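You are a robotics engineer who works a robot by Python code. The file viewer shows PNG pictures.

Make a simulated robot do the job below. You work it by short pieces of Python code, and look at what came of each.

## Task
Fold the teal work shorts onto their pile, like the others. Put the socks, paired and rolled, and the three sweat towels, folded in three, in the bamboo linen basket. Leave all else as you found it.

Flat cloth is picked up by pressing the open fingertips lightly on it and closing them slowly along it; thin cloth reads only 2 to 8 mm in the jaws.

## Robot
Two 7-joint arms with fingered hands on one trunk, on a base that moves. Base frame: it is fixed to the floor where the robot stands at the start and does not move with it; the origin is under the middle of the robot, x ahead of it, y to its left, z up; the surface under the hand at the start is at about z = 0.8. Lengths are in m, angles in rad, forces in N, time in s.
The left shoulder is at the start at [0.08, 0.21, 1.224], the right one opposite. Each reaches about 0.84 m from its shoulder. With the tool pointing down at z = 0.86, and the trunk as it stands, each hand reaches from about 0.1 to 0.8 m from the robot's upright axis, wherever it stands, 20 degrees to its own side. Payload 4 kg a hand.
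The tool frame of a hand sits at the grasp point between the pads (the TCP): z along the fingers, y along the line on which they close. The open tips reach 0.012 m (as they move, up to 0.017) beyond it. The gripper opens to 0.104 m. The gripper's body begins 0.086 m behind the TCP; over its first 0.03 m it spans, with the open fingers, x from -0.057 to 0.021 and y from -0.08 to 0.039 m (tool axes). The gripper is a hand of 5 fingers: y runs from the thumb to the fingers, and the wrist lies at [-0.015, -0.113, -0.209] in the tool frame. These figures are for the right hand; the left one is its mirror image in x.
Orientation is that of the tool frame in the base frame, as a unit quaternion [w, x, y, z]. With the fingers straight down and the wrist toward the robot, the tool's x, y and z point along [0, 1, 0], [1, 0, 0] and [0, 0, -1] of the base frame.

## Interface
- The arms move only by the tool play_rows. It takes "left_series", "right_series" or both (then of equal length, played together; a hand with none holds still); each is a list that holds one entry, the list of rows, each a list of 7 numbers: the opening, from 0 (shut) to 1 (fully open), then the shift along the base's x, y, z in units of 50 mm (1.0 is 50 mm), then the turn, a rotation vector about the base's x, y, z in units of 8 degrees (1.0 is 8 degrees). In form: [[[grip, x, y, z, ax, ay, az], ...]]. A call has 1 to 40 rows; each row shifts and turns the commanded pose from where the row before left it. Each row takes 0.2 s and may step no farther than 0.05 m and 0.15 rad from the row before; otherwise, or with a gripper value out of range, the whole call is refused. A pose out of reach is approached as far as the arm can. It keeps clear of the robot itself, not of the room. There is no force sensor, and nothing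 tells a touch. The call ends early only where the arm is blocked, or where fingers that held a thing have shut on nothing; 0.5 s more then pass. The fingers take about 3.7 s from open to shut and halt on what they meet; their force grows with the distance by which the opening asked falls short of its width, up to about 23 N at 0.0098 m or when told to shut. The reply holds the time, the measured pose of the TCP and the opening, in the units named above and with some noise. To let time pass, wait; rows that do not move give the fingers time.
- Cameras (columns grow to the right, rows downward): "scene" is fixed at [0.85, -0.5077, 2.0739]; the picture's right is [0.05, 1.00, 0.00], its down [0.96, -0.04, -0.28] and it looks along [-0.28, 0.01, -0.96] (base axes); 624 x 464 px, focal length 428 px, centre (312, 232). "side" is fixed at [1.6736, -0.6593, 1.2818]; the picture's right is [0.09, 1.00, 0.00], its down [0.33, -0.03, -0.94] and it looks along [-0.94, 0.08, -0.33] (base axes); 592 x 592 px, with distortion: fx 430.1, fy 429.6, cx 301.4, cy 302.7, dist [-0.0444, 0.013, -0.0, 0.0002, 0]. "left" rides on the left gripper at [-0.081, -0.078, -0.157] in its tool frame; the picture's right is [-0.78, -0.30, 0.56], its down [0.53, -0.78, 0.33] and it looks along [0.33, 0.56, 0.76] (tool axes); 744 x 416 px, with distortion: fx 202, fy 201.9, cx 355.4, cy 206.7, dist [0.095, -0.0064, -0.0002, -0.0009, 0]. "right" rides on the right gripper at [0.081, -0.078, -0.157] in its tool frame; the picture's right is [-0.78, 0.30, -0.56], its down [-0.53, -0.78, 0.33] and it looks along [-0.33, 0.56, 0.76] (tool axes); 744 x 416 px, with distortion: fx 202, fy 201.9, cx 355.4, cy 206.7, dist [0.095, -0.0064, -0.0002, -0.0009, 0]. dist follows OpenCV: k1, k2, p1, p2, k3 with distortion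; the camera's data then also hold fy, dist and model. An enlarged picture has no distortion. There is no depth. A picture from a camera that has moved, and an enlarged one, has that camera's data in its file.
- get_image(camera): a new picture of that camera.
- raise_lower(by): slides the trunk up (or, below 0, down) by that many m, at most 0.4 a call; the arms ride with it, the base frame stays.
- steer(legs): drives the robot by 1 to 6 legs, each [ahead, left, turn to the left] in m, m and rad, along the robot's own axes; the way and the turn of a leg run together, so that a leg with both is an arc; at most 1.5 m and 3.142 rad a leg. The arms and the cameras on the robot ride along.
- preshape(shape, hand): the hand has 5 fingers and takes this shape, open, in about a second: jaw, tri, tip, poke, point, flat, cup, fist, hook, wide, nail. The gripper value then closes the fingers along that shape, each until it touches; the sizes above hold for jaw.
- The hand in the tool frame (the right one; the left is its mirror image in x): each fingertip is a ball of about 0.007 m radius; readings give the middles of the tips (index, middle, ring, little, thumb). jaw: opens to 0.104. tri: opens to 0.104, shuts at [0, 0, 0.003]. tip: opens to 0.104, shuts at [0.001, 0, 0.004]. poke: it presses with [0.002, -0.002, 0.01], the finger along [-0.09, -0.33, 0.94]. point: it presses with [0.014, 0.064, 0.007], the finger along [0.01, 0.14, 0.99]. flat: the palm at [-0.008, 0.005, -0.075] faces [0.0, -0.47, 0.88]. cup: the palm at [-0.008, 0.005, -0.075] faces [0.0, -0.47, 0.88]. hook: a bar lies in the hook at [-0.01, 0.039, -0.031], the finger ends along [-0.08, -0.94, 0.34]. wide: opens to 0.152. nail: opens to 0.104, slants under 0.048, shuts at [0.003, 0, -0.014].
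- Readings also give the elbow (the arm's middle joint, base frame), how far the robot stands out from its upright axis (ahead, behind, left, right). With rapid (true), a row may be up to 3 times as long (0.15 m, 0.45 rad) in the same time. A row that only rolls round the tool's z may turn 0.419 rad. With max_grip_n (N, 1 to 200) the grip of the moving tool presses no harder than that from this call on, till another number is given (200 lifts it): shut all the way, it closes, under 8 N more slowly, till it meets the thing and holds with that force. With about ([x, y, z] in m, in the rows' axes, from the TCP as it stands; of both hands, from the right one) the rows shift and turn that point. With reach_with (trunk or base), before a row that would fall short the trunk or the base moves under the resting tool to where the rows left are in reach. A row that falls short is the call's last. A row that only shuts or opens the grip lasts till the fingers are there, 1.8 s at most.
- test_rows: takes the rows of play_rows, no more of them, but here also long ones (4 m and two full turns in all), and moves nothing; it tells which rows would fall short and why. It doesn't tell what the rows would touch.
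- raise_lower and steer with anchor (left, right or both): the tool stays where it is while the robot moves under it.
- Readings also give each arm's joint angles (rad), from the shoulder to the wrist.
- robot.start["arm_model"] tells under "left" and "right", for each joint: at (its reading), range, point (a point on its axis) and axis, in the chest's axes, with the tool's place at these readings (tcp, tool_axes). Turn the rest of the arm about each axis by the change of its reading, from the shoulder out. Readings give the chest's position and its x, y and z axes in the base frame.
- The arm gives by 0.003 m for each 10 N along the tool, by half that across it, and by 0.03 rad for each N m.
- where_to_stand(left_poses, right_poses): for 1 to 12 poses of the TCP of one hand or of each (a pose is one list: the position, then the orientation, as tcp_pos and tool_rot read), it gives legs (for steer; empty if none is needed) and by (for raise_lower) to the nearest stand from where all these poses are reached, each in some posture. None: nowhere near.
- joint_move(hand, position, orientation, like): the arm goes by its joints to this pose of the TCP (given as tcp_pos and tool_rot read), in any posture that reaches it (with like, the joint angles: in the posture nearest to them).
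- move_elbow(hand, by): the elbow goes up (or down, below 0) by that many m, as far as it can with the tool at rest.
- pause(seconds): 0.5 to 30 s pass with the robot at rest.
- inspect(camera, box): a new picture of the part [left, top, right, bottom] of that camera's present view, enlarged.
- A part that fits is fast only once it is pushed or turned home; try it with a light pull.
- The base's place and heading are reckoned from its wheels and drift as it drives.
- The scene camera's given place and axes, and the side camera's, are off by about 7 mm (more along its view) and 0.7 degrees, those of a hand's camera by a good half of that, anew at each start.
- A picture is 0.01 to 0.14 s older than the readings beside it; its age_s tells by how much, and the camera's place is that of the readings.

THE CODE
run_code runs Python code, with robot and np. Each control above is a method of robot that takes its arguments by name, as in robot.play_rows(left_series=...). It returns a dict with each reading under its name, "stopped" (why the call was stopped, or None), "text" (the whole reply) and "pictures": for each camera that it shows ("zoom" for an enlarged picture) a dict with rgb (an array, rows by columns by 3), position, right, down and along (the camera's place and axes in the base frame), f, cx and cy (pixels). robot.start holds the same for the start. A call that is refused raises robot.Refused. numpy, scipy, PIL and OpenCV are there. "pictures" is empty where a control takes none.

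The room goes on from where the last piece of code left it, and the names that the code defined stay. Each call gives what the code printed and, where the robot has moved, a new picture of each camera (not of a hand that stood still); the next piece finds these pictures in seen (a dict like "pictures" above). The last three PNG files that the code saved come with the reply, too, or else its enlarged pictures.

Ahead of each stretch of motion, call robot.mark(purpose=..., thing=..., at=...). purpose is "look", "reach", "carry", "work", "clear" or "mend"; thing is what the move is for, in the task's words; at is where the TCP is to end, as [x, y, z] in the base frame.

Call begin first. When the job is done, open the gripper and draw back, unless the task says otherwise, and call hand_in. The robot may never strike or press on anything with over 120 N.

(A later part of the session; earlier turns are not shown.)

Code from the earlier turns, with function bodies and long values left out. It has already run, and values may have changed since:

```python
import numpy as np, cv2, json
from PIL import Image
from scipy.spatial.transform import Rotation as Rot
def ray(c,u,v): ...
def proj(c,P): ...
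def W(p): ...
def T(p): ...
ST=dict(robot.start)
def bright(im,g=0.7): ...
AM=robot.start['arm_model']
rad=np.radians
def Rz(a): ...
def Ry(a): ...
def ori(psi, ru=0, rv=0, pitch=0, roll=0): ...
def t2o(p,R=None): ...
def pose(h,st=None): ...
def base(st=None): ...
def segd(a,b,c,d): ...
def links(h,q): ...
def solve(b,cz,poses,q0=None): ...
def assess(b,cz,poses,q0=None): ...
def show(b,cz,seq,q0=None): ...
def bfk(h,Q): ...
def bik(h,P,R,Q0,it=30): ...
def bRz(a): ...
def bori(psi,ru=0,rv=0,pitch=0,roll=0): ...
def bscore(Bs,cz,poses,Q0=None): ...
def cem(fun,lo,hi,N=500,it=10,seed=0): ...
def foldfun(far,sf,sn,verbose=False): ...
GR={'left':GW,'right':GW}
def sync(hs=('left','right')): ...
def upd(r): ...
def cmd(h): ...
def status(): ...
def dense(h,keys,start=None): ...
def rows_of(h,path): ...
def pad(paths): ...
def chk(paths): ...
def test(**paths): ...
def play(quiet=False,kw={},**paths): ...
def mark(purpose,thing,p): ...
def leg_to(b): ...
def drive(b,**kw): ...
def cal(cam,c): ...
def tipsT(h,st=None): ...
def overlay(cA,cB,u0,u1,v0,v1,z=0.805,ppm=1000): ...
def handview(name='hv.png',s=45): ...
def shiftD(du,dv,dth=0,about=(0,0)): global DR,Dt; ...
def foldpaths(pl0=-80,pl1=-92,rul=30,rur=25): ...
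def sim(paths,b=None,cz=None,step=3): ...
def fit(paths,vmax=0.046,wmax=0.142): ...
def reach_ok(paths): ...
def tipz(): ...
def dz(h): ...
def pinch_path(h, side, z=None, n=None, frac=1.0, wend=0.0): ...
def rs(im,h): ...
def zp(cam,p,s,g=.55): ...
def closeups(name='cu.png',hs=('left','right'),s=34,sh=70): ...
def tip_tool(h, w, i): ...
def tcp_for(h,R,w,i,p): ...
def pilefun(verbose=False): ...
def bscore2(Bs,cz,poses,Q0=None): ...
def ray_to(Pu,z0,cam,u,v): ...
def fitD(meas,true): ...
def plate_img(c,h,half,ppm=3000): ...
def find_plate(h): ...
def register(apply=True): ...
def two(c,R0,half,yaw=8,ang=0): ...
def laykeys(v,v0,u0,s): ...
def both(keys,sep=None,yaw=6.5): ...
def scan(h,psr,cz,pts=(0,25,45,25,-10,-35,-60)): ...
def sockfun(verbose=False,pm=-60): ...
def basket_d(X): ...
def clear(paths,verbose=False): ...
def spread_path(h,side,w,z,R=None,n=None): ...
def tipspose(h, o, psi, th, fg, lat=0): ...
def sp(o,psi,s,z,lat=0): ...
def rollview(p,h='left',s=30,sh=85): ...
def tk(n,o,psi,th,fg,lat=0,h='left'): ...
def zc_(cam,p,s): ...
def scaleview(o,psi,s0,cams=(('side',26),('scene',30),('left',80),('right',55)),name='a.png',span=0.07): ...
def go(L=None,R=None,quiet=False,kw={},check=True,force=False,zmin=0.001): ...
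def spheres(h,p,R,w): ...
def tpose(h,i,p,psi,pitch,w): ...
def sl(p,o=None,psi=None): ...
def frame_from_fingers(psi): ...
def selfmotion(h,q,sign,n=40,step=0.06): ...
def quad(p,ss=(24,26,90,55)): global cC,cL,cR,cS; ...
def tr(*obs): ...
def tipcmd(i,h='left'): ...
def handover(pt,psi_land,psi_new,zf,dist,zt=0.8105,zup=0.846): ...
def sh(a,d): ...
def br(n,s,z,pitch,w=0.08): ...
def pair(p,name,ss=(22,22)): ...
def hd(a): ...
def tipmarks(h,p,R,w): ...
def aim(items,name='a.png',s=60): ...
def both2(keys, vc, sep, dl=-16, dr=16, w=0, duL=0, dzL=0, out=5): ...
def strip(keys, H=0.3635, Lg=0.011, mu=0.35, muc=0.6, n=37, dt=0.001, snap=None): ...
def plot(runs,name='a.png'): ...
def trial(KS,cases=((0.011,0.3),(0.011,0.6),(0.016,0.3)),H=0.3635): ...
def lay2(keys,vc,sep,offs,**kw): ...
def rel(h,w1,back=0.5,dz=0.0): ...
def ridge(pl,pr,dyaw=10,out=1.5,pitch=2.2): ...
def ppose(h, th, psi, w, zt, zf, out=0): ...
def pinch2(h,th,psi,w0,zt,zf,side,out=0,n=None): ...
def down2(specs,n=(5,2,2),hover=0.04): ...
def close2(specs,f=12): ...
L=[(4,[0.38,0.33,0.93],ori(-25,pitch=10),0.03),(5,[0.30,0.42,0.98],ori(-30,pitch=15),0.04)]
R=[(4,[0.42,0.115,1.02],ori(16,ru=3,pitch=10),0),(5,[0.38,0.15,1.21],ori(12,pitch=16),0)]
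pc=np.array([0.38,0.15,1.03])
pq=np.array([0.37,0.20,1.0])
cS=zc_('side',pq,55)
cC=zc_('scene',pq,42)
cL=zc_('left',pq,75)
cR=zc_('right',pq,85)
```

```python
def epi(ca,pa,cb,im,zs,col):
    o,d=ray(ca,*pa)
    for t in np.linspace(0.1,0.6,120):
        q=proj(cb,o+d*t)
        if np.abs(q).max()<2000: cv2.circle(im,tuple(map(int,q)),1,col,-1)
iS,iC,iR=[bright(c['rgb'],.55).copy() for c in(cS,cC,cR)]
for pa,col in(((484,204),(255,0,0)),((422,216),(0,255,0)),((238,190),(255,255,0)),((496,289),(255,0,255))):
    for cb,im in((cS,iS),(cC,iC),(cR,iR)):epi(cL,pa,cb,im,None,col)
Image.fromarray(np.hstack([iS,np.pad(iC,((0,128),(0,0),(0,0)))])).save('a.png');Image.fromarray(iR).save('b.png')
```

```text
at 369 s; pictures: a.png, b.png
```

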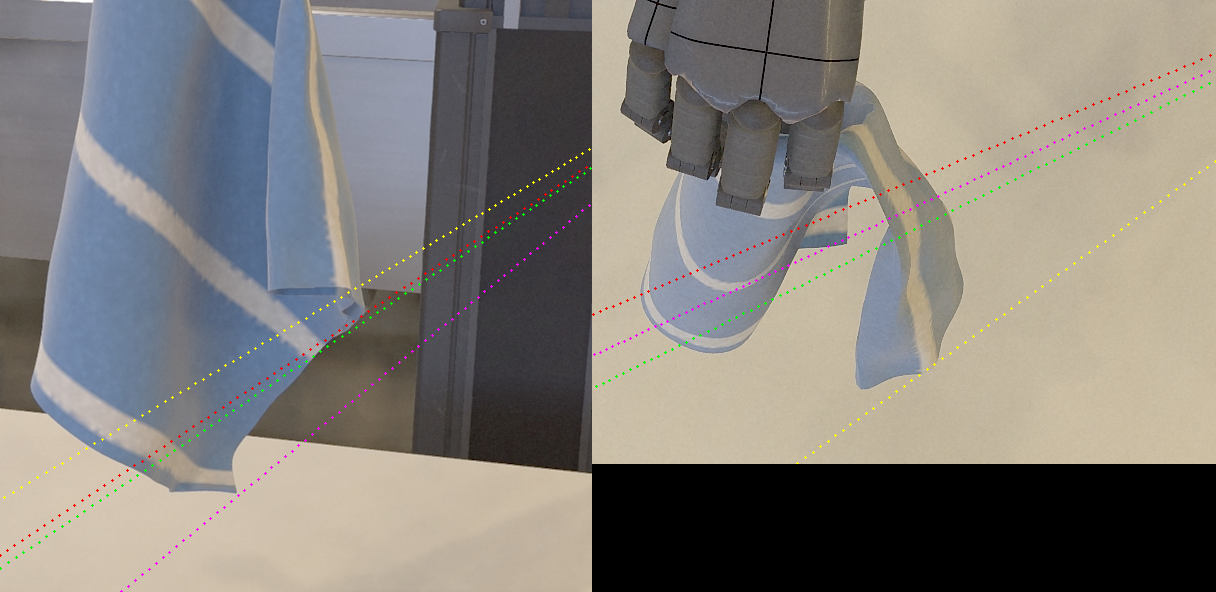

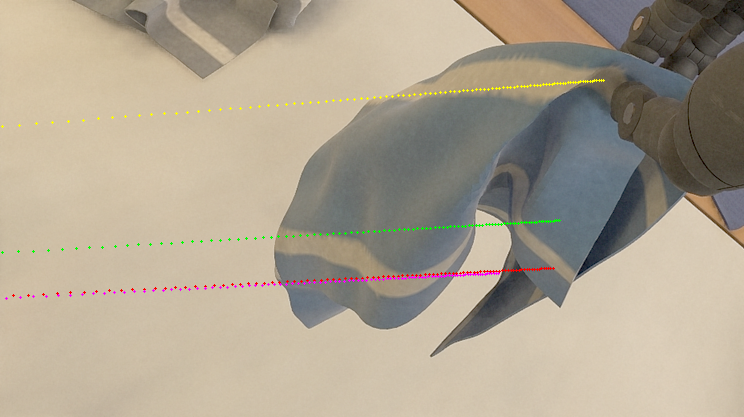

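```python
print('s2',tr((cL,238,190),(cS,345,290),(cC,930-592,368)))
print('s1',tr((cL,422,216),(cR,278,236)))
print('corner?',tr((cL,484,204),(cR,285,283)))
print('near edge up',[tr((cL,x,y),(cR,a,b)) for x,y,a,b in((487,120,370,325),(490,40,420,322))])
iS,iC,iL=[bright(c['rgb'],.55).copy() for c in(cS,cC,cL)]
for pa,col in(((309,328),(255,0,0)),((388,328),(0,255,0)),((431,356),(255,255,0)),((560,306),(255,0,255))):
    for cb,im in((cS,iS),(cC,iC),(cL,iL)):epi(cR,pa,cb,im,None,col)
Image.fromarray(np.hstack([iS,np.pad(iC,((0,128),(0,0),(0,0)))])).save('a.png');Image.fromarray(iL).save('b.png')
```

```text
s2 (array([0.4243, 0.2323, 1.0198]), [0.0011, 0.0011, 0.0006])
s1 (array([0.3481, 0.2182, 0.9775]), [0.0003, 0.0003])
corner? (array([0.3363, 0.1984, 0.964 ]), [0.0003, 0.0003])
near edge up [(array([0.3477, 0.1527, 0.974 ]), [0.01, 0.01]), (array([0.3547, 0.132 , 0.9942]), [0.0077, 0.0077])]
at 369 s; pictures: a.png, b.png
```

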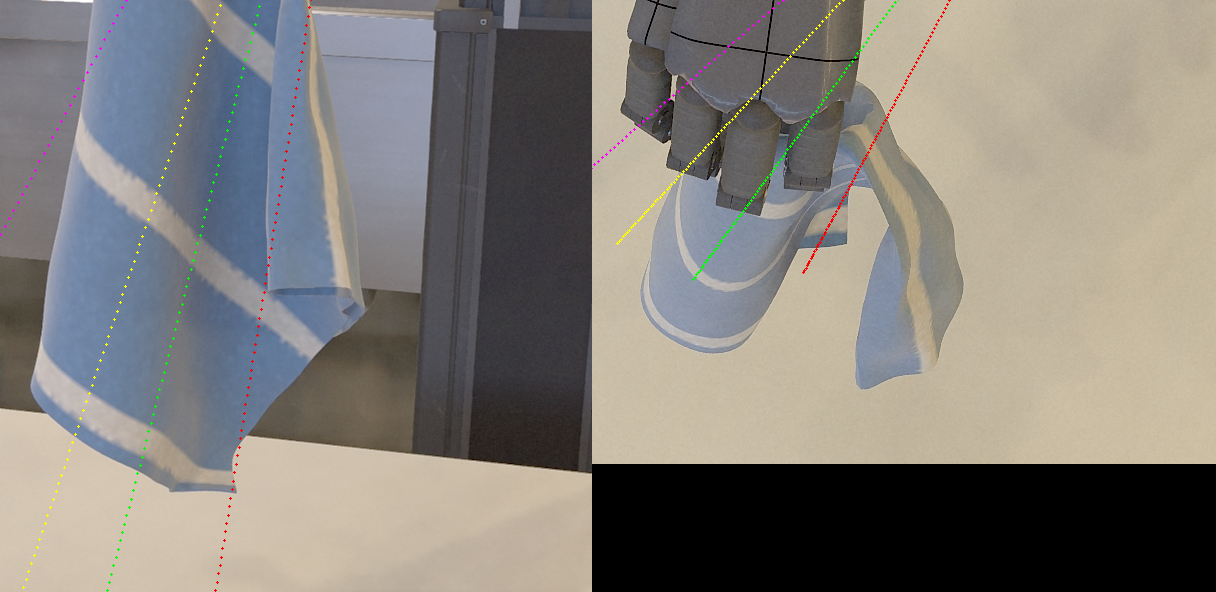

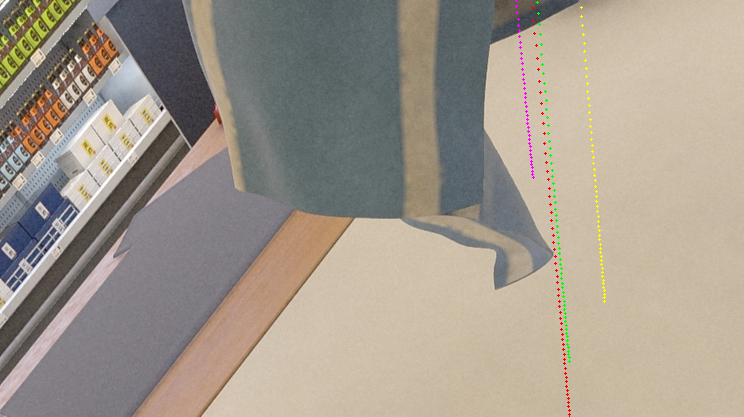

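```python
pR0,RR0=pose('right');corner=np.array([0.3363,0.1984,0.964]);b_=base()
def catchR(heading,down):
    # left hand level, fingers on the left; tool z toward heading
    return Rz(rad(heading))@Ry(rad(down))@np.array([[0,0,1.],[0,1,0],[-1,0,0]])
print(np.linalg.det(catchR(0,0)),ori(0).round(2))
for yaw in(-30,-45,-60,-75):
  for pr in([0.40,0.12,1.23],[0.40,0.20,1.23]):
    Rr=Rz(rad(yaw))@RR0;c=np.array(pr)+Rz(rad(yaw))@(corner+[0.006,0.014,0.03]-pR0);Rl=catchR(32+yaw,15)
    a,q=assess(b_,1.268,{'left':(c,Rl),'right':(np.array(pr),Rr)})
    print(yaw,pr,c.round(3),{k:(tuple(float(x) for x in v.values()) if k!='gap' else float(v)) for k,v in a.items()})
```

```text
1.0 [[ 0.  1.  0.]
 [ 1.  0.  0.]
 [ 0.  0. -1.]]
-30 [0.4, 0.12, 1.23] [0.399 0.193 1.014] {'left': (0.0, 0.02, 1.0, 0.68, 1.14), 'right': (0.0, 0.32, 1.0, 1.71, 1.34), 'gap': 0.093}
-30 [0.4, 0.2, 1.23] [0.399 0.273 1.014] {'left': (0.0, 0.02, 1.0, 1.06, 1.14), 'right': (0.0, 0.29, 5.0, 1.57, 1.36), 'gap': 0.083}
-45 [0.4, 0.12, 1.23] [0.417 0.191 1.014] {'left': (0.0, 0.04, 6.0, 0.97, 1.04), 'right': (0.0, 0.17, 5.0, 1.59, 1.36), 'gap': 0.109}
-45 [0.4, 0.2, 1.23] [0.417 0.271 1.014] {'left': (0.0, 0.13, 6.0, 1.26, 1.01), 'right': (0.0, 0.11, 5.0, 1.42, 1.36), 'gap': 0.11}
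-60 [0.4, 0.12, 1.23] [0.435 0.184 1.014] {'left': (0.0, 0.21, 6.0, 1.14, 1.01), 'right': (0.0, 0.02, 5.0, 1.43, 1.37), 'gap': 0.109}
-60 [0.4, 0.2, 1.23] [0.435 0.264 1.014] {'left': (0.0, 0.35, 6.0, 1.37, 0.99), 'right': (0.0, 0.02, 5.0, 1.23, 1.39), 'gap': 0.109}
-75 [0.4, 0.12, 1.23] [0.451 0.173 1.014] {'left': (0.0, 0.49, 6.0, 1.21, 1.0), 'right': (0.005, 0.02, 5.0, 1.22, 1.41), 'gap': 0.109}
-75 [0.4, 0.2, 1.23] [0.451 0.253 1.014] {'left': (0.0, 0.74, 6.0, 1.38, 0.98), 'right': (0.014, 0.02, 5.0, 0.99, 1.41), 'gap': 0.109}
at 369 s; pictures: none, as the robot has not moved
```

```python
import inspect as _ins
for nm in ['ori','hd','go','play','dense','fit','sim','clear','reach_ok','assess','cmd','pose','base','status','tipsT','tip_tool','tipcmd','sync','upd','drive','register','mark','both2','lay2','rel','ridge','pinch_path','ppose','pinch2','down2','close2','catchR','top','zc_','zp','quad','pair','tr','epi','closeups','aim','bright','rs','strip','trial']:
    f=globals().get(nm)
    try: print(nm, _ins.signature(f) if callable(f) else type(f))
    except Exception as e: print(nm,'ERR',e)
print(status())
from PIL import Image
a=robot.get_image(camera='scene')['pictures']['scene']['rgb']; b=robot.get_image(camera='side')['pictures']['side']['rgb']
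Image.fromarray(a).resize((1248,928)).save('a.png'); Image.fromarray(b).resize((1184,1184)).save('b.png')
```

```text
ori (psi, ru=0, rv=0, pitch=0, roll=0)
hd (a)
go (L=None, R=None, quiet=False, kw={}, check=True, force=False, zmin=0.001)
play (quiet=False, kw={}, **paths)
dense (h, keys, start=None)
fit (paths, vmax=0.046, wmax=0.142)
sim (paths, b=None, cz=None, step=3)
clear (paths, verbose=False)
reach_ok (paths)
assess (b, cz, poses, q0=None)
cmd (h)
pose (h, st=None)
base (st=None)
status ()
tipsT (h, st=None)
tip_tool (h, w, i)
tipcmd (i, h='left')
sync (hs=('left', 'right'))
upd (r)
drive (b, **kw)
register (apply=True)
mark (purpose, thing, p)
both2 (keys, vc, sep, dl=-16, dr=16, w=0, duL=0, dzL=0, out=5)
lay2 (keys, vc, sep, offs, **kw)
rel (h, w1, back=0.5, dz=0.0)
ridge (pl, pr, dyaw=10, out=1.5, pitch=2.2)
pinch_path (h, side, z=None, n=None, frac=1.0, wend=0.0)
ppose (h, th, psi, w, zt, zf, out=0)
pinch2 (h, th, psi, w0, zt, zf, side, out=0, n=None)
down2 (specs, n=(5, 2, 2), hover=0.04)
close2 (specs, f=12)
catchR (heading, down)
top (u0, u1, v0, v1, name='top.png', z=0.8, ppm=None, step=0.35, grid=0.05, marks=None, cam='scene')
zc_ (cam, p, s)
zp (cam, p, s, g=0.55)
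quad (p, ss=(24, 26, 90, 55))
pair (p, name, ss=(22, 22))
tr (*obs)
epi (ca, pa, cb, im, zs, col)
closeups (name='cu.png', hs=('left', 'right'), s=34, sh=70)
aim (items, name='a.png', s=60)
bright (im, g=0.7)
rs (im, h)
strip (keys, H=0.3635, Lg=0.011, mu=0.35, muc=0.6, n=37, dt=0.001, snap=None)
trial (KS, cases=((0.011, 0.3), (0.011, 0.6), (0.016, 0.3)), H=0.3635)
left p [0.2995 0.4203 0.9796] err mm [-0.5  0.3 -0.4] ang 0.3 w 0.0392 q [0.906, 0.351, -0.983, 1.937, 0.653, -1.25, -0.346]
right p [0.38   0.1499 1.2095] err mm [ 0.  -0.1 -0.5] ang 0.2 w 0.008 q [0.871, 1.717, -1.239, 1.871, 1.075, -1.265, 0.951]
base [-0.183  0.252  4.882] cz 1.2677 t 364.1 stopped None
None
at 369 s; pictures: a.png, b.png
```

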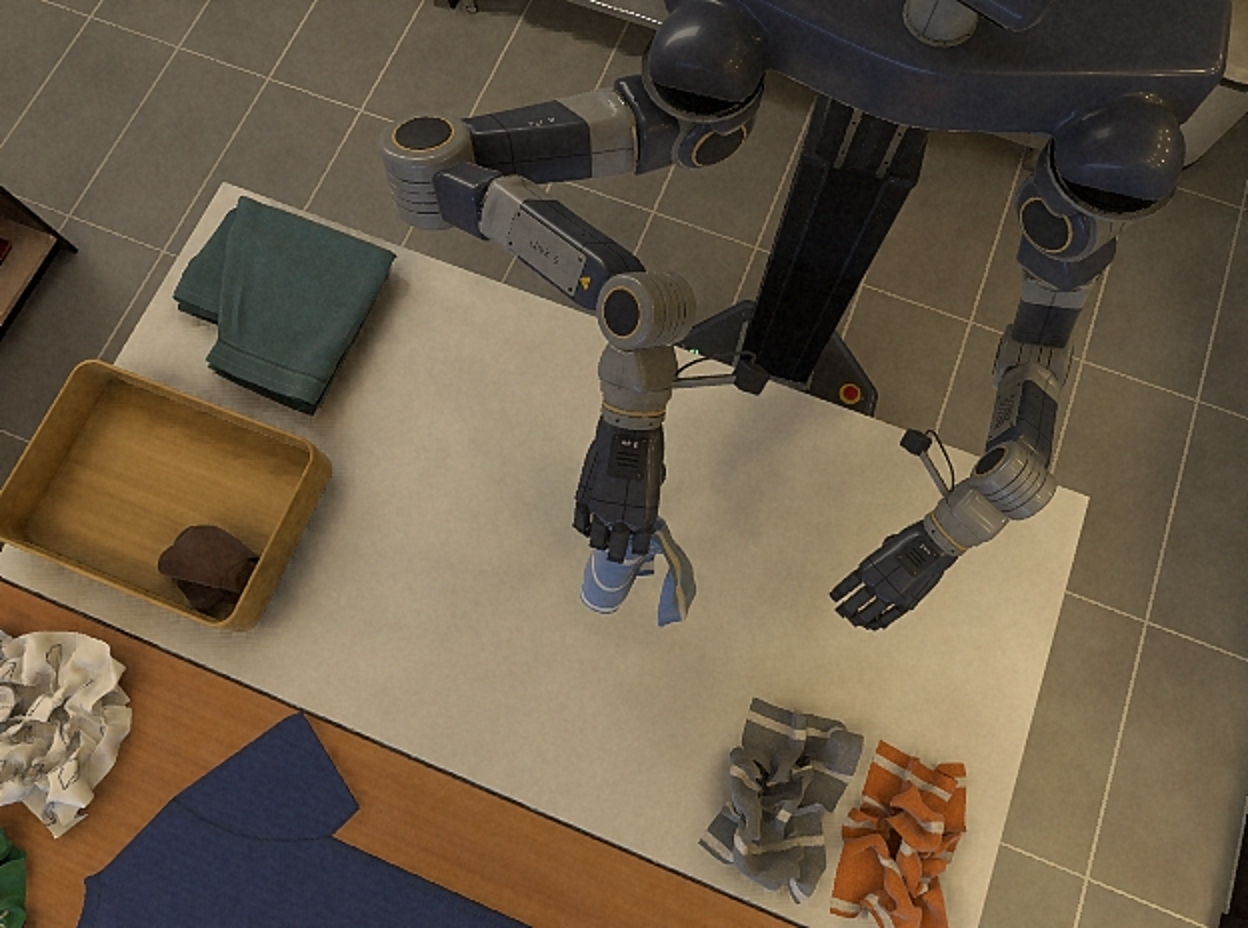

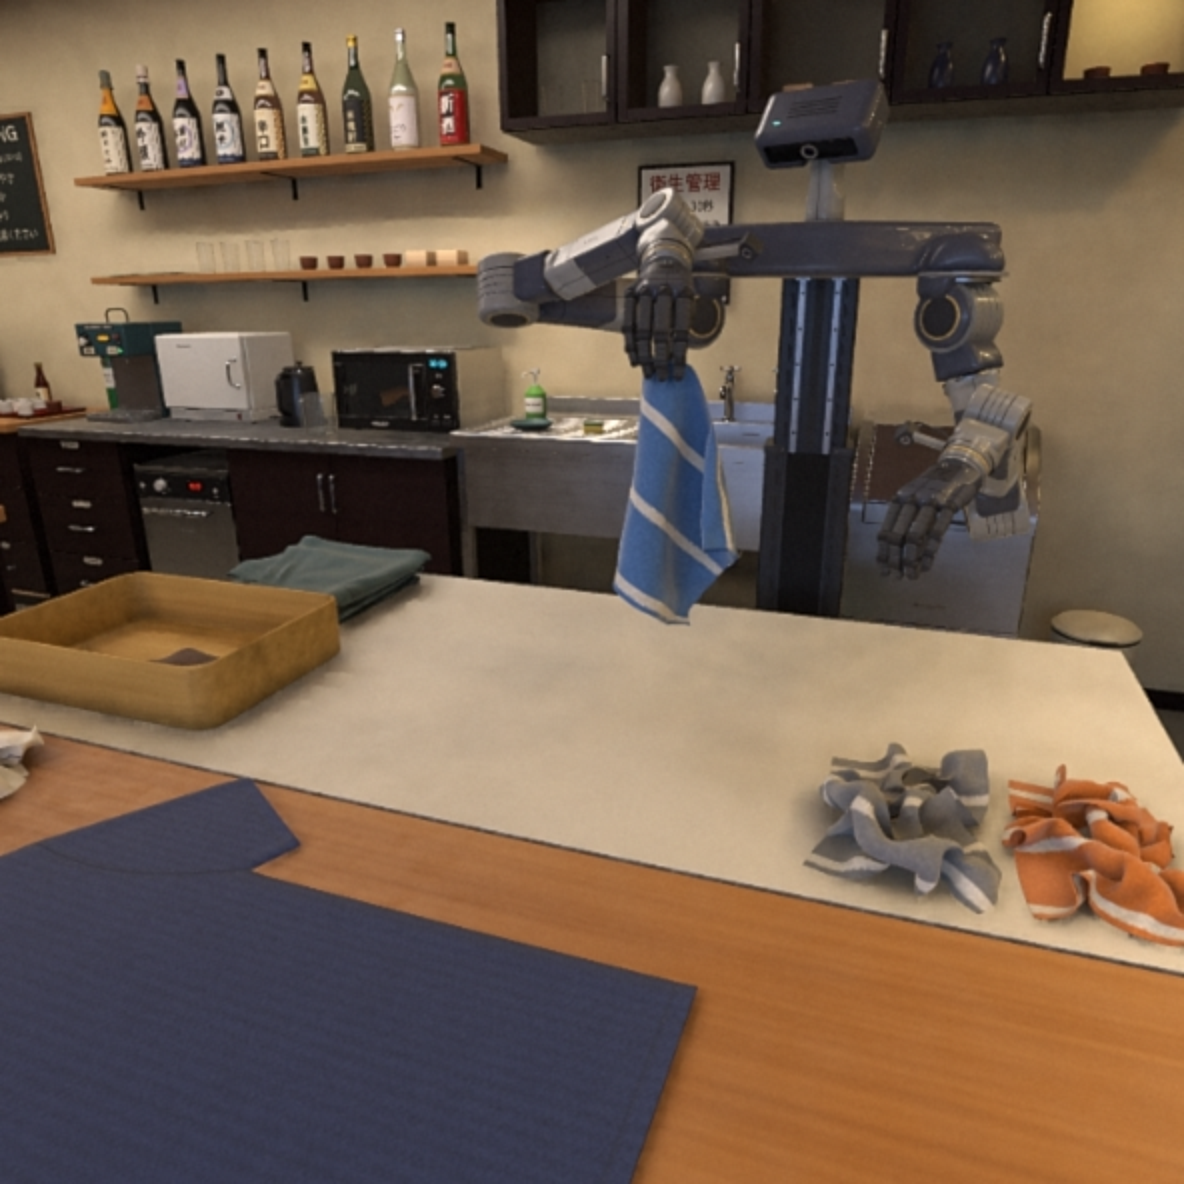

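```python
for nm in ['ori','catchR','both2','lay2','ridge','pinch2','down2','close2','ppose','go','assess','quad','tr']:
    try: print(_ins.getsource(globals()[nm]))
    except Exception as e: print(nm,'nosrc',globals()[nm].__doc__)
np.set_printoptions(precision=3,suppress=True)
print(type(ori(0)))
def M(R): return R.as_matrix() if hasattr(R,'as_matrix') else np.array(R)
print(M(ori(0))); print(M(ori(0,pitch=20))); print(M(ori(0,roll=20))); print(M(ori(30))); print(M(catchR(0,15)))
print(tipsT('right'))
quad(np.array([0.39,0.18,1.05]),ss=(60,90,200,200))
```

```text
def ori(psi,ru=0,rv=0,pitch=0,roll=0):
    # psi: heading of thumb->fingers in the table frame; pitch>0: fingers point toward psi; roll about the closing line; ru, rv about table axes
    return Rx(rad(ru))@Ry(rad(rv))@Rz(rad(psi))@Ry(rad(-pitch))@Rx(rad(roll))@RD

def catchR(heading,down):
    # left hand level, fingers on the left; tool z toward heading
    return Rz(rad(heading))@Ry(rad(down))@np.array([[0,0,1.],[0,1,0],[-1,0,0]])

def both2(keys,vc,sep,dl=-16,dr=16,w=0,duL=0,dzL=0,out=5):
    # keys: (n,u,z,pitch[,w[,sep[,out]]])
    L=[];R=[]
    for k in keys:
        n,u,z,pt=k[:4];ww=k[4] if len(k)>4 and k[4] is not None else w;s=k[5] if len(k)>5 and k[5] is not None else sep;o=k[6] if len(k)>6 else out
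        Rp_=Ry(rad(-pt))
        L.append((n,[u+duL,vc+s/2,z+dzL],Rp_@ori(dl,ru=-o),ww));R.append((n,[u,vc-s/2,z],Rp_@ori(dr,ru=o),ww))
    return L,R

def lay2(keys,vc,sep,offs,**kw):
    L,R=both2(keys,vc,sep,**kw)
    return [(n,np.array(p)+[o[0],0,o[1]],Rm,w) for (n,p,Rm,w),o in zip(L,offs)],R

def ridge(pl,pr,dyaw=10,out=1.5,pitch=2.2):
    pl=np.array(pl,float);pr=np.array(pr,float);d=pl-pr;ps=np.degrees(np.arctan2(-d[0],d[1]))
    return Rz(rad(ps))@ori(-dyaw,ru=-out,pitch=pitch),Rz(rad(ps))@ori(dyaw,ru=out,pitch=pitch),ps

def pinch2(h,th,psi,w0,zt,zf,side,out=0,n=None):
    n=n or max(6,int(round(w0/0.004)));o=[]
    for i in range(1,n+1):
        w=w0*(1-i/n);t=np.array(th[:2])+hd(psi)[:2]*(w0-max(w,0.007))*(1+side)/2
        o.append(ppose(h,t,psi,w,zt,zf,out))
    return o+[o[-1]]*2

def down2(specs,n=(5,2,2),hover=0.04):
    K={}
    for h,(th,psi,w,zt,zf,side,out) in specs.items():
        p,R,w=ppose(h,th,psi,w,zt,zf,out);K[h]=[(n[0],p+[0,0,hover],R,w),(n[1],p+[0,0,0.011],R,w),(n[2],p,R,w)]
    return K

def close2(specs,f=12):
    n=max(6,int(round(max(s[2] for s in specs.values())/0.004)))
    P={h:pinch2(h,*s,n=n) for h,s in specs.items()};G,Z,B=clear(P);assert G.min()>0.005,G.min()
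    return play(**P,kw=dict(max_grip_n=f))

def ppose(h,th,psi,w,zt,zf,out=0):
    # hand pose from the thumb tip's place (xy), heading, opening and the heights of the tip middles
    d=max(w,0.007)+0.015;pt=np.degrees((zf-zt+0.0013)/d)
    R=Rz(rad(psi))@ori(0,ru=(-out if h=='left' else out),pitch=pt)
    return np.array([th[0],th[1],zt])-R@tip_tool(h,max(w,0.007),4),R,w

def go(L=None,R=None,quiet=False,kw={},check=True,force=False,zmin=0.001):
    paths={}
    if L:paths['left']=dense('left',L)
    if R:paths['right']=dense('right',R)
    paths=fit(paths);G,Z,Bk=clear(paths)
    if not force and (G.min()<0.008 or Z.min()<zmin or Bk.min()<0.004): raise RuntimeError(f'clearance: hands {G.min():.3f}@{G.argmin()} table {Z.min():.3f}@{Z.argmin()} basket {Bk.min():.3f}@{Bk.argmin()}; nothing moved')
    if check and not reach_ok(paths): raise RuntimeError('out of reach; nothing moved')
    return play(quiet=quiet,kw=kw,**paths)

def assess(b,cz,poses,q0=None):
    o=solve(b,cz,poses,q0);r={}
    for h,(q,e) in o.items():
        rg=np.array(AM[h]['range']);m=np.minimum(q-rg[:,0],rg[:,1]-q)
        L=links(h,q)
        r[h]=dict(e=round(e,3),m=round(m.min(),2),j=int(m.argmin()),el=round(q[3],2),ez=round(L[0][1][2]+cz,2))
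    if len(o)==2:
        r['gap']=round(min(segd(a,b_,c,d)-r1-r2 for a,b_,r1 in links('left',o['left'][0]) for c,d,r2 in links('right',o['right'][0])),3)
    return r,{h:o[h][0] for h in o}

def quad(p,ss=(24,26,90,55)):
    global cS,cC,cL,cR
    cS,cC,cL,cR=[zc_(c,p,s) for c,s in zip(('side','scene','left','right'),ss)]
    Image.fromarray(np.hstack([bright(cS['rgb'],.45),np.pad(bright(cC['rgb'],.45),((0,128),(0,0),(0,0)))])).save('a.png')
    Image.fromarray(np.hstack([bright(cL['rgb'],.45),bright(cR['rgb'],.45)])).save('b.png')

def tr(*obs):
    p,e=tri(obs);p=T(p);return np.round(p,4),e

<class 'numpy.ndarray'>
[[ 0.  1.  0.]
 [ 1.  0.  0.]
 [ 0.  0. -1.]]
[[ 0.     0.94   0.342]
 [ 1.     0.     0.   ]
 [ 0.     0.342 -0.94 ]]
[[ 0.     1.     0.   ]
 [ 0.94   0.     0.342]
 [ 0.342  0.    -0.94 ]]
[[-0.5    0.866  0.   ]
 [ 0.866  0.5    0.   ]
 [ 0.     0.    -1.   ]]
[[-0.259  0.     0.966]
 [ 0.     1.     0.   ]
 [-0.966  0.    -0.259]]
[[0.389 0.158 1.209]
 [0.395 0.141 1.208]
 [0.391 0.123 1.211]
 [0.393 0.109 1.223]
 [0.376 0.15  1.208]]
at 369 s; pictures: a.png, b.png
```

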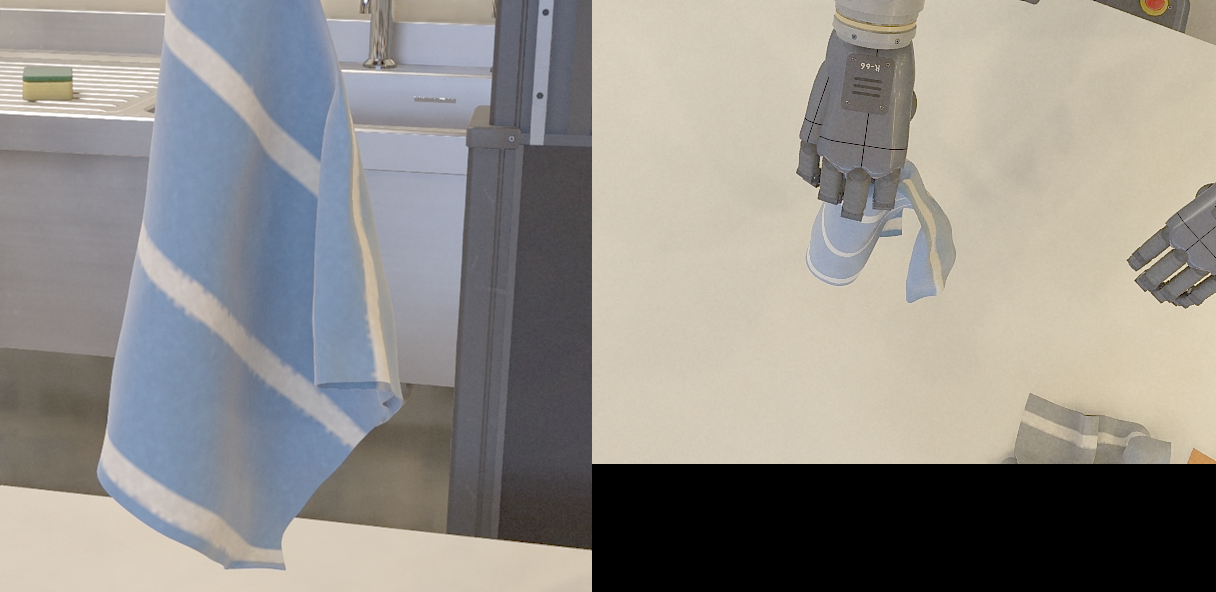

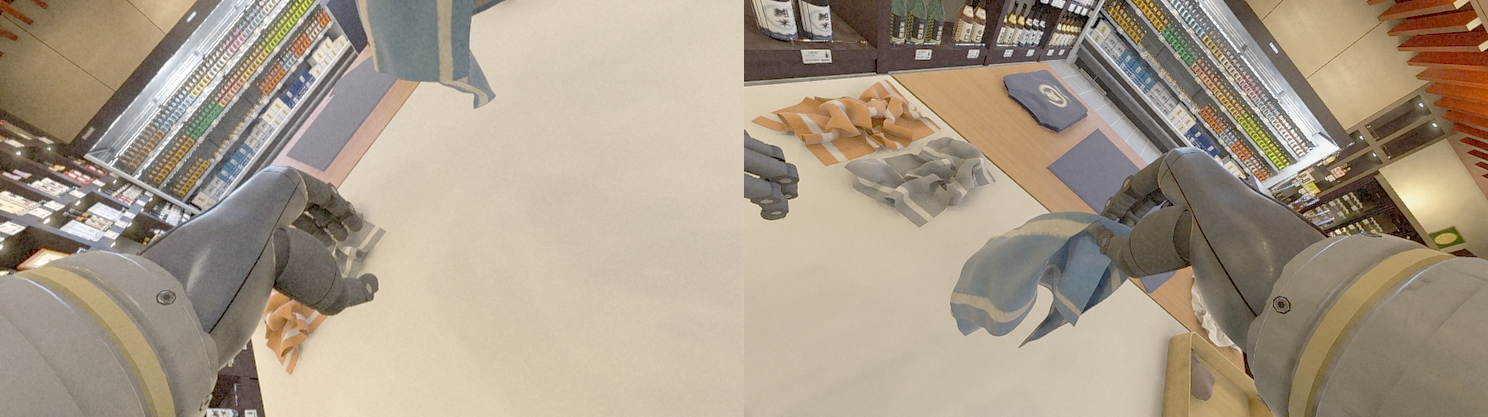

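```python
quad(np.array([0.43,0.21,1.02]),ss=(34,26,50,60))
Image.fromarray(bright(cR['rgb'],.5)).resize((1488,832)).save('c.png')
```

```text
at 369 s; pictures: a.png, b.png, c.png
```

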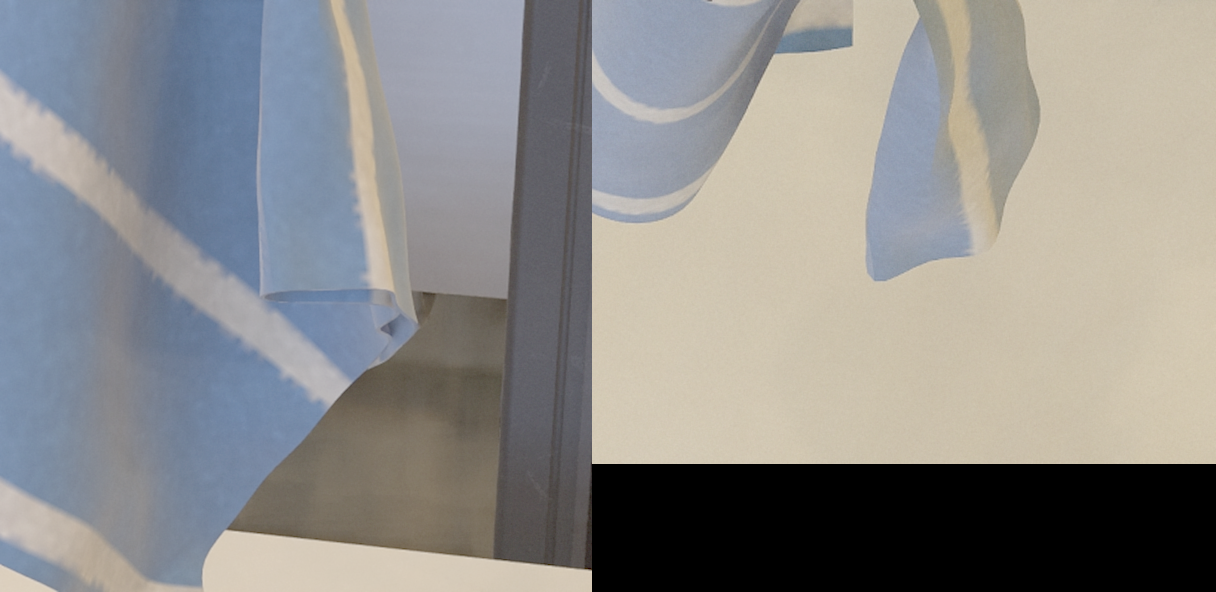

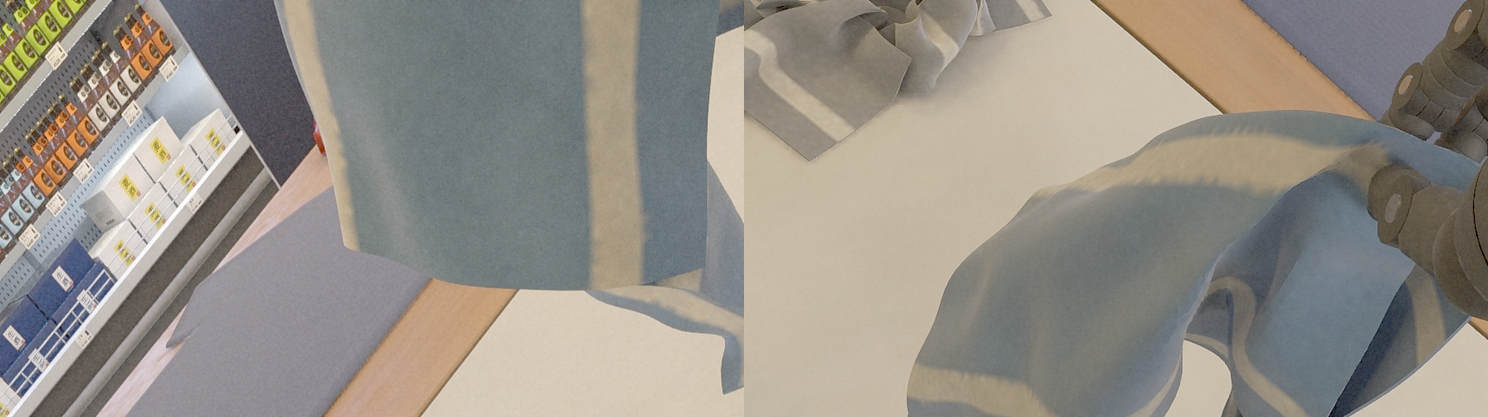

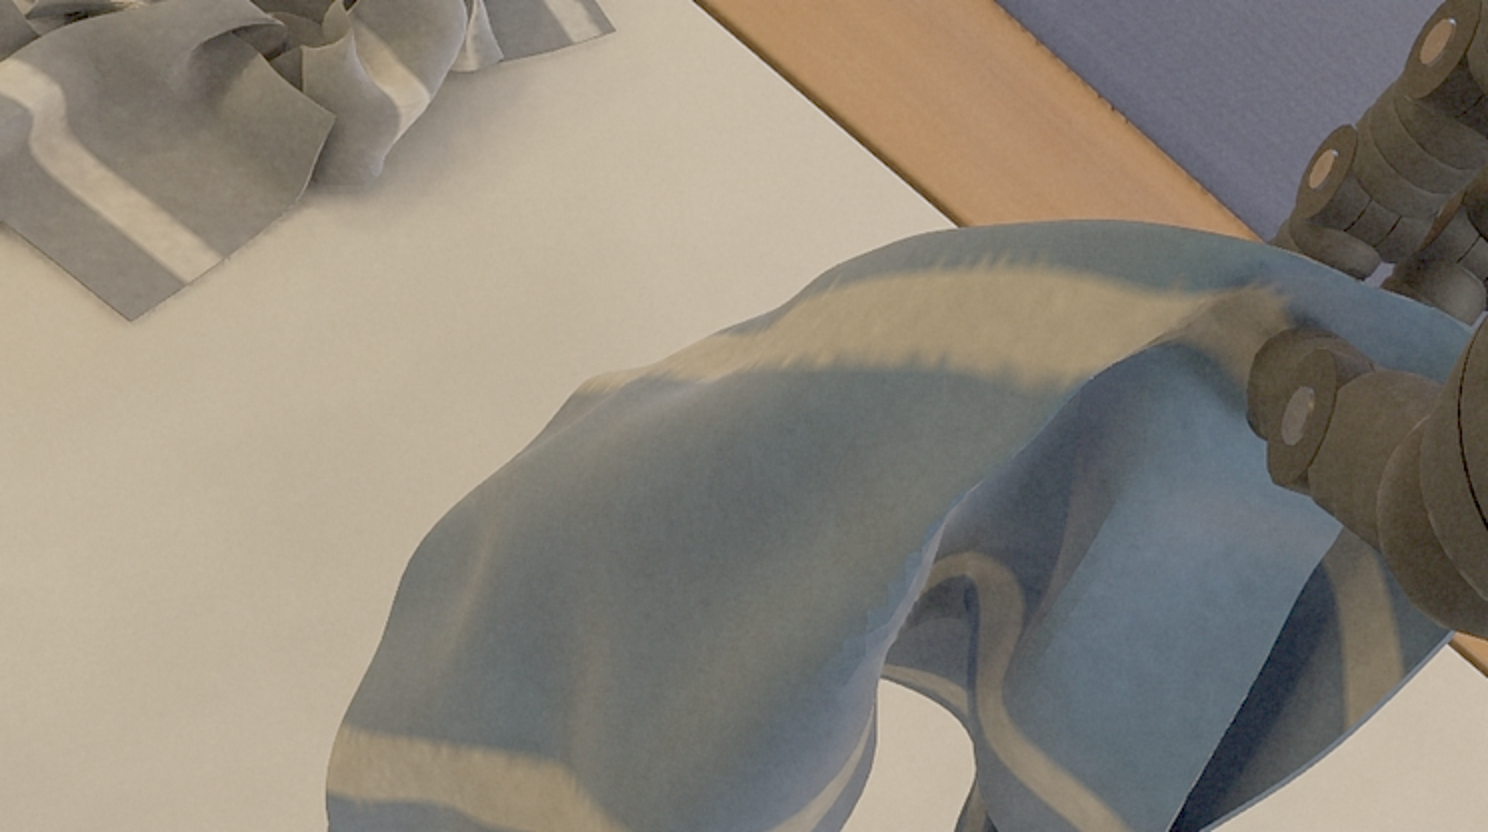

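```python
A=tr((cS,262,296),(cC,286,280)); B=tr((cS,381,291),(cC,392,253)); print(A,B,np.linalg.norm(A[0]-B[0]))
print(tr((cS,320,289),(cC,335,263)))
ap=np.array([0.383,0.154,1.21])
print(np.linalg.norm(A[0]-ap),np.linalg.norm(B[0]-ap))
for h in ('left','right'): print(h,np.array(AM[h]['range']))
```

```text
(array([0.445, 0.206, 1.023]), [0.0019, 0.0019]) (array([0.427, 0.232, 1.022]), [0.0002, 0.0002]) 0.03135745525389457
(array([0.435, 0.218, 1.024]), [0.0006, 0.0006])
0.20338053004159456 0.20778895543315096
left [[-1.867  1.867]
 [-1.152  2.164]
 [-2.566  2.566]
 [ 0.035  2.566]
 [-2.862  2.862]
 [-2.007  2.007]
 [-3.002  3.002]]
right [[-1.867  1.867]
 [-1.152  2.164]
 [-2.566  2.566]
 [ 0.035  2.566]
 [-2.862  2.862]
 [-2.007  2.007]
 [-3.002  3.002]]
at 369 s; pictures: none, as the robot has not moved
```

```python
pR0,RR0=cmd('right'); tab=np.array([0.445,0.206,1.023])
def scen(pR,dy,app,down,b=None,cz=None,depth=0.015,up=0.028):
    b=base() if b is None else b;cz=cz or ST['chest position'][2]
    Q=Rz(rad(dy));t=np.array(pR)+Q@(tab-pR0);RR=Q@RR0
    RL=catchR(app+dy,down);pL=t+[0,0,up]+depth*hd(125+dy)
    # follow in steps for posture continuity
    q=None;pl0,Rl0=cmd('left');rvl=Rot.from_matrix(RL@Rl0.T).as_rotvec()
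    for f in np.linspace(0.1,1,10):
        r,q=assess(b,cz,{'right':(pR0+f*(np.array(pR)-pR0),Rz(rad(dy*f))@RR0),'left':(pl0+f*(pL-pl0),Rot.from_rotvec(f*rvl).as_matrix()@Rl0)},q)
    G=clear({'left':[(pL,RL,0.04)],'right':[(np.array(pR),RR,0)]})[0][0]
    return r,q,pL,G
for pR in ([0.30,0.17,1.19],[0.22,0.17,1.19],[0.22,0.10,1.19],[0.30,0.10,1.17]):
  for dy in (85,100,115):
    r,q,pL,G=scen(pR,dy,140,5)
    print(pR,dy,{k:(tuple(float(x) for x in v.values()) if k!='gap' else float(v)) for k,v in r.items()},round(G,3),pL)
```

```text
[0.3, 0.17, 1.19] 85 {'right': (0.0, 0.41, 5.0, 1.39, 1.2), 'left': (0.0, 0.57, 5.0, 1.12, 1.02), 'gap': 0.125} 0.138 [0.237 0.232 1.031]
[0.3, 0.17, 1.19] 100 {'right': (0.0, 0.24, 5.0, 1.2, 1.21), 'left': (0.0, 0.81, 5.0, 1.45, 0.98), 'gap': 0.125} 0.138 [0.223 0.214 1.031]
[0.3, 0.17, 1.19] 115 {'right': (0.0, 0.05, 5.0, 1.0, 1.24), 'left': (0.0, 0.88, 3.0, 1.69, 0.97), 'gap': 0.125} 0.138 [0.214 0.192 1.031]
[0.22, 0.17, 1.19] 85 {'right': (0.0, 0.46, 5.0, 1.74, 1.18), 'left': (0.0, 0.57, 5.0, 1.47, 0.98), 'gap': 0.125} 0.138 [0.157 0.232 1.031]
[0.22, 0.17, 1.19] 100 {'right': (0.0, 0.32, 5.0, 1.57, 1.19), 'left': (0.0, 0.61, 5.0, 1.73, 0.97), 'gap': 0.125} 0.138 [0.143 0.214 1.031]
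[0.22, 0.17, 1.19] 115 {'right': (0.0, 0.16, 5.0, 1.42, 1.21), 'left': (0.0, 0.65, 3.0, 1.92, 1.0), 'gap': 0.125} 0.138 [0.134 0.192 1.031]
[0.22, 0.1, 1.19] 85 {'right': (0.0, 0.33, 5.0, 1.67, 1.18), 'left': (0.0, 0.76, 5.0, 1.43, 0.99), 'gap': 0.125} 0.138 [0.157 0.162 1.031]
[0.22, 0.1, 1.19] 100 {'right': (0.0, 0.19, 5.0, 1.52, 1.2), 'left': (0.0, 0.88, 3.0, 1.69, 0.97), 'gap': 0.125} 0.138 [0.143 0.144 1.031]
[0.22, 0.1, 1.19] 115 {'right': (0.0, 0.05, 5.0, 1.39, 1.22), 'left': (0.0, 0.72, 3.0, 1.85, 0.99), 'gap': 0.125} 0.138 [0.134 0.122 1.031]
[0.3, 0.1, 1.17] 85 {'right': (0.0, 0.32, 5.0, 1.35, 1.19), 'left': (0.0, 0.71, 5.0, 1.02, 1.01), 'gap': 0.125} 0.138 [0.237 0.162 1.011]
[0.3, 0.1, 1.17] 100 {'right': (0.0, 0.15, 5.0, 1.16, 1.21), 'left': (0.0, 1.01, 5.0, 1.35, 0.98), 'gap': 0.125} 0.138 [0.223 0.144 1.011]
[0.3, 0.1, 1.17] 115 {'right': (0.0, 0.02, 5.0, 0.98, 1.25), 'left': (0.0, 1.0, 3.0, 1.57, 0.97), 'gap': 0.125} 0.138 [0.214 0.122 1.011]
at 369 s; pictures: none, as the robot has not moved
```

```python
pR=np.array([0.30,0.20,1.19]);dy=97
Q=Rz(rad(dy));t=pR+Q@(tab-pR0);RLc=catchR(137+dy,4);pc=t+[0,0,0.028]+0.015*hd(125+dy)
pre=pc-0.085*RLc[:,2]
print(t,pc,pre)
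Lk=[(12,pre-0.05*RLc[:,2],RLc,0.04),(5,pre,RLc,0.04)]
Rk=[(15,pR,Q@RR0,0),(2,pR,Q@RR0,0)]
P=fit({'left':dense('left',Lk),'right':dense('right',Rk)});sim(P);print(clear(P)[0].min(),len(P['left']))
mark('mend','blue sweat towel',pre)
go(L=Lk,R=Rk)
robot.pause(seconds=1.0)
quad(t,ss=(60,50,70,70))
```

```text
[0.236 0.258 1.003] [0.225 0.248 1.031] [0.275 0.316 1.037]
2 {'left': (0.0, 0.65, 5.0, 1.66, 1.01), 'right': (0.0, 0.62, 1.0, 1.82, 1.25), 'gap': 0.259}
5 {'left': (0.0, 0.56, 5.0, 1.35, 1.03), 'right': (0.0, 0.74, 1.0, 1.69, 1.22), 'gap': 0.245}
8 {'left': (0.0, 0.46, 5.0, 1.05, 1.04), 'right': (0.0, 0.61, 5.0, 1.5, 1.2), 'gap': 0.212}
11 {'left': (0.0, 0.41, 5.0, 0.89, 1.04), 'right': (0.0, 0.43, 5.0, 1.34, 1.2), 'gap': 0.183}
14 {'left': (0.0, 0.43, 5.0, 0.9, 1.04), 'right': (0.0, 0.34, 5.0, 1.26, 1.21), 'gap': 0.162}
17 {'left': (0.0, 0.48, 5.0, 1.03, 1.02), 'right': (0.0, 0.32, 5.0, 1.24, 1.21), 'gap': 0.147}
18 {'left': (0.0, 0.49, 5.0, 1.08, 1.02), 'right': (0.0, 0.33, 5.0, 1.24, 1.21), 'gap': 0.144}
0.1554164554920229 19
left p [0.275 0.317 1.037] err mm [-0.3  0.8  0.1] ang 0.3 w 0.0393 q [0.48, 0.586, -0.648, 1.117, 1.852, -1.545, -0.01]
right p [0.3  0.2  1.19] err mm [ 0.1 -0.3 -0.5] ang 0.3 w 0.008 q [0.639, 1.429, -1.014, 1.278, 2.128, -1.658, -1.033]
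base [-0.183  0.252  4.882] cz 1.269 t 373.6 stopped None
at 375 s; pictures: scene, right, left, side, a.png, b.png
```

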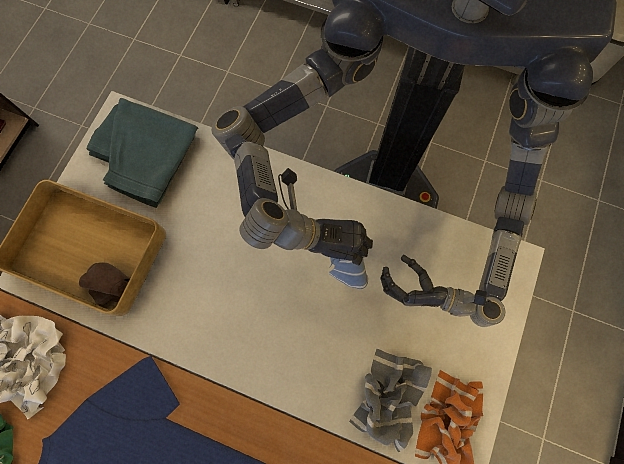

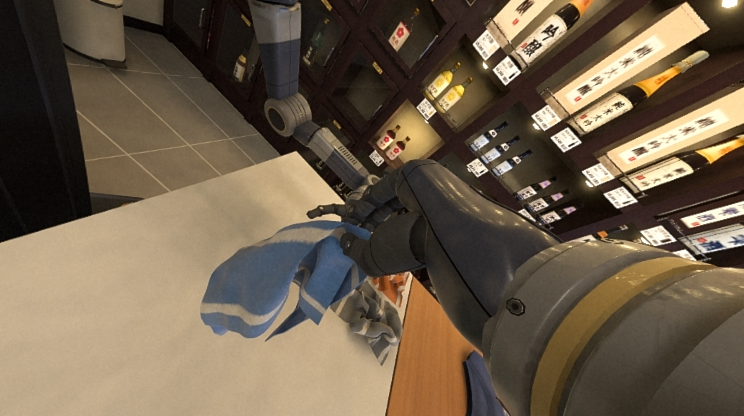

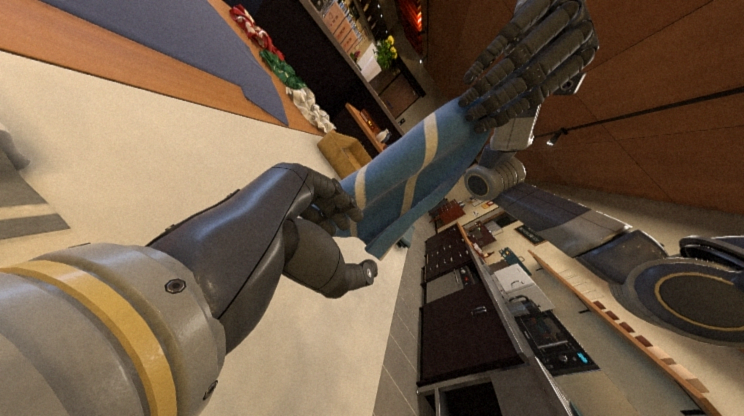

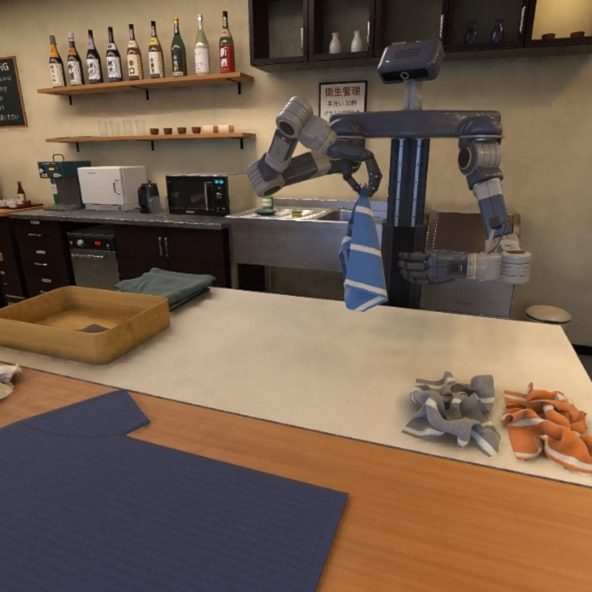

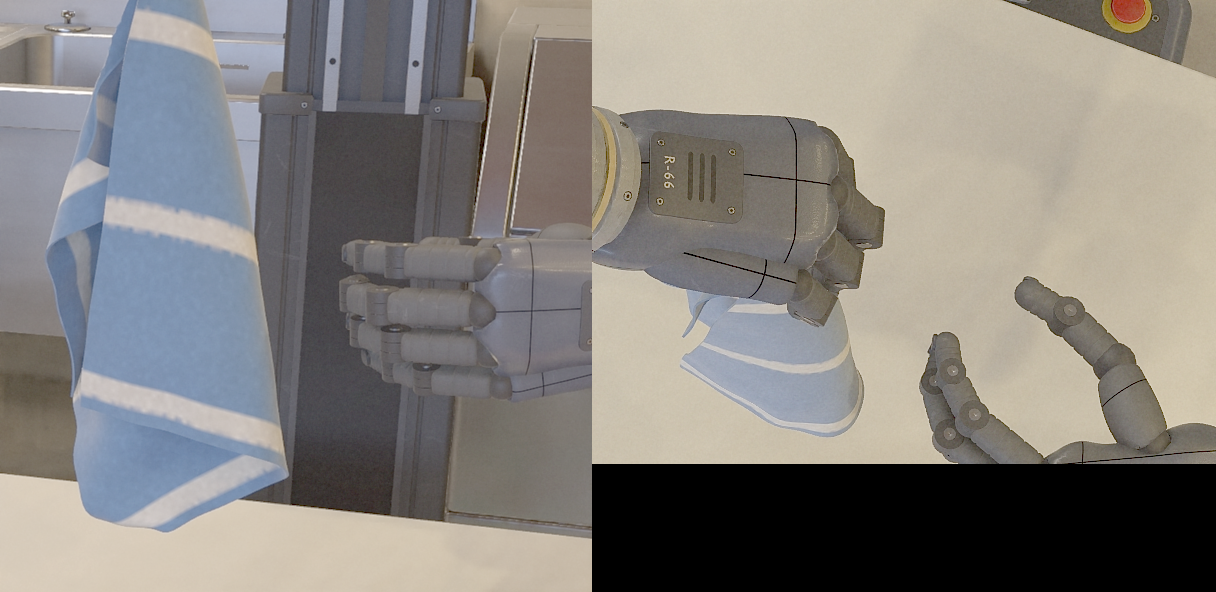

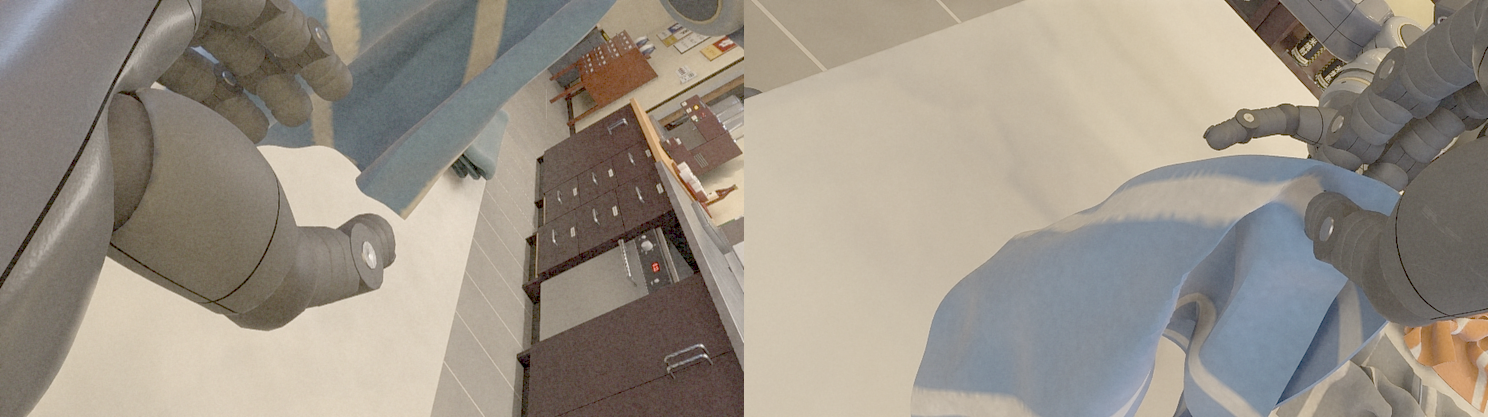

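```python
s2=pR+Q@(np.array([0.427,0.232,1.022])-pR0)
cL=zc_('left',t+[0,0,0.03],60)
im=bright(cL['rgb'],.45).copy()
for p,col in ((t,(255,0,0)),(s2,(0,255,0)),(t+[0,0,0.028],(255,255,0)),(t+[0,0,0.06],(255,255,0)),(pc,(255,0,255))):
    q=proj(cL,W(p));print(p,q);cv2.circle(im,tuple(map(int,q)),3,col,-1)
for p in tipsT('left'): cv2.circle(im,tuple(map(int,proj(cL,W(p)))),3,(0,255,255),-1)
Image.fromarray(im).resize((1488,832)).save('a.png')
print(T(cL['position']))
```

```text
[0.236 0.258 1.003] [313.013 252.099]
[0.213 0.237 1.002] [360.548 277.469]
[0.236 0.258 1.031] [374.265 215.656]
[0.236 0.258 1.063] [451.155 169.911]
[0.225 0.248 1.031] [397.477 229.156]
[0.298 0.49  1.127]
at 375 s; pictures: a.png
```

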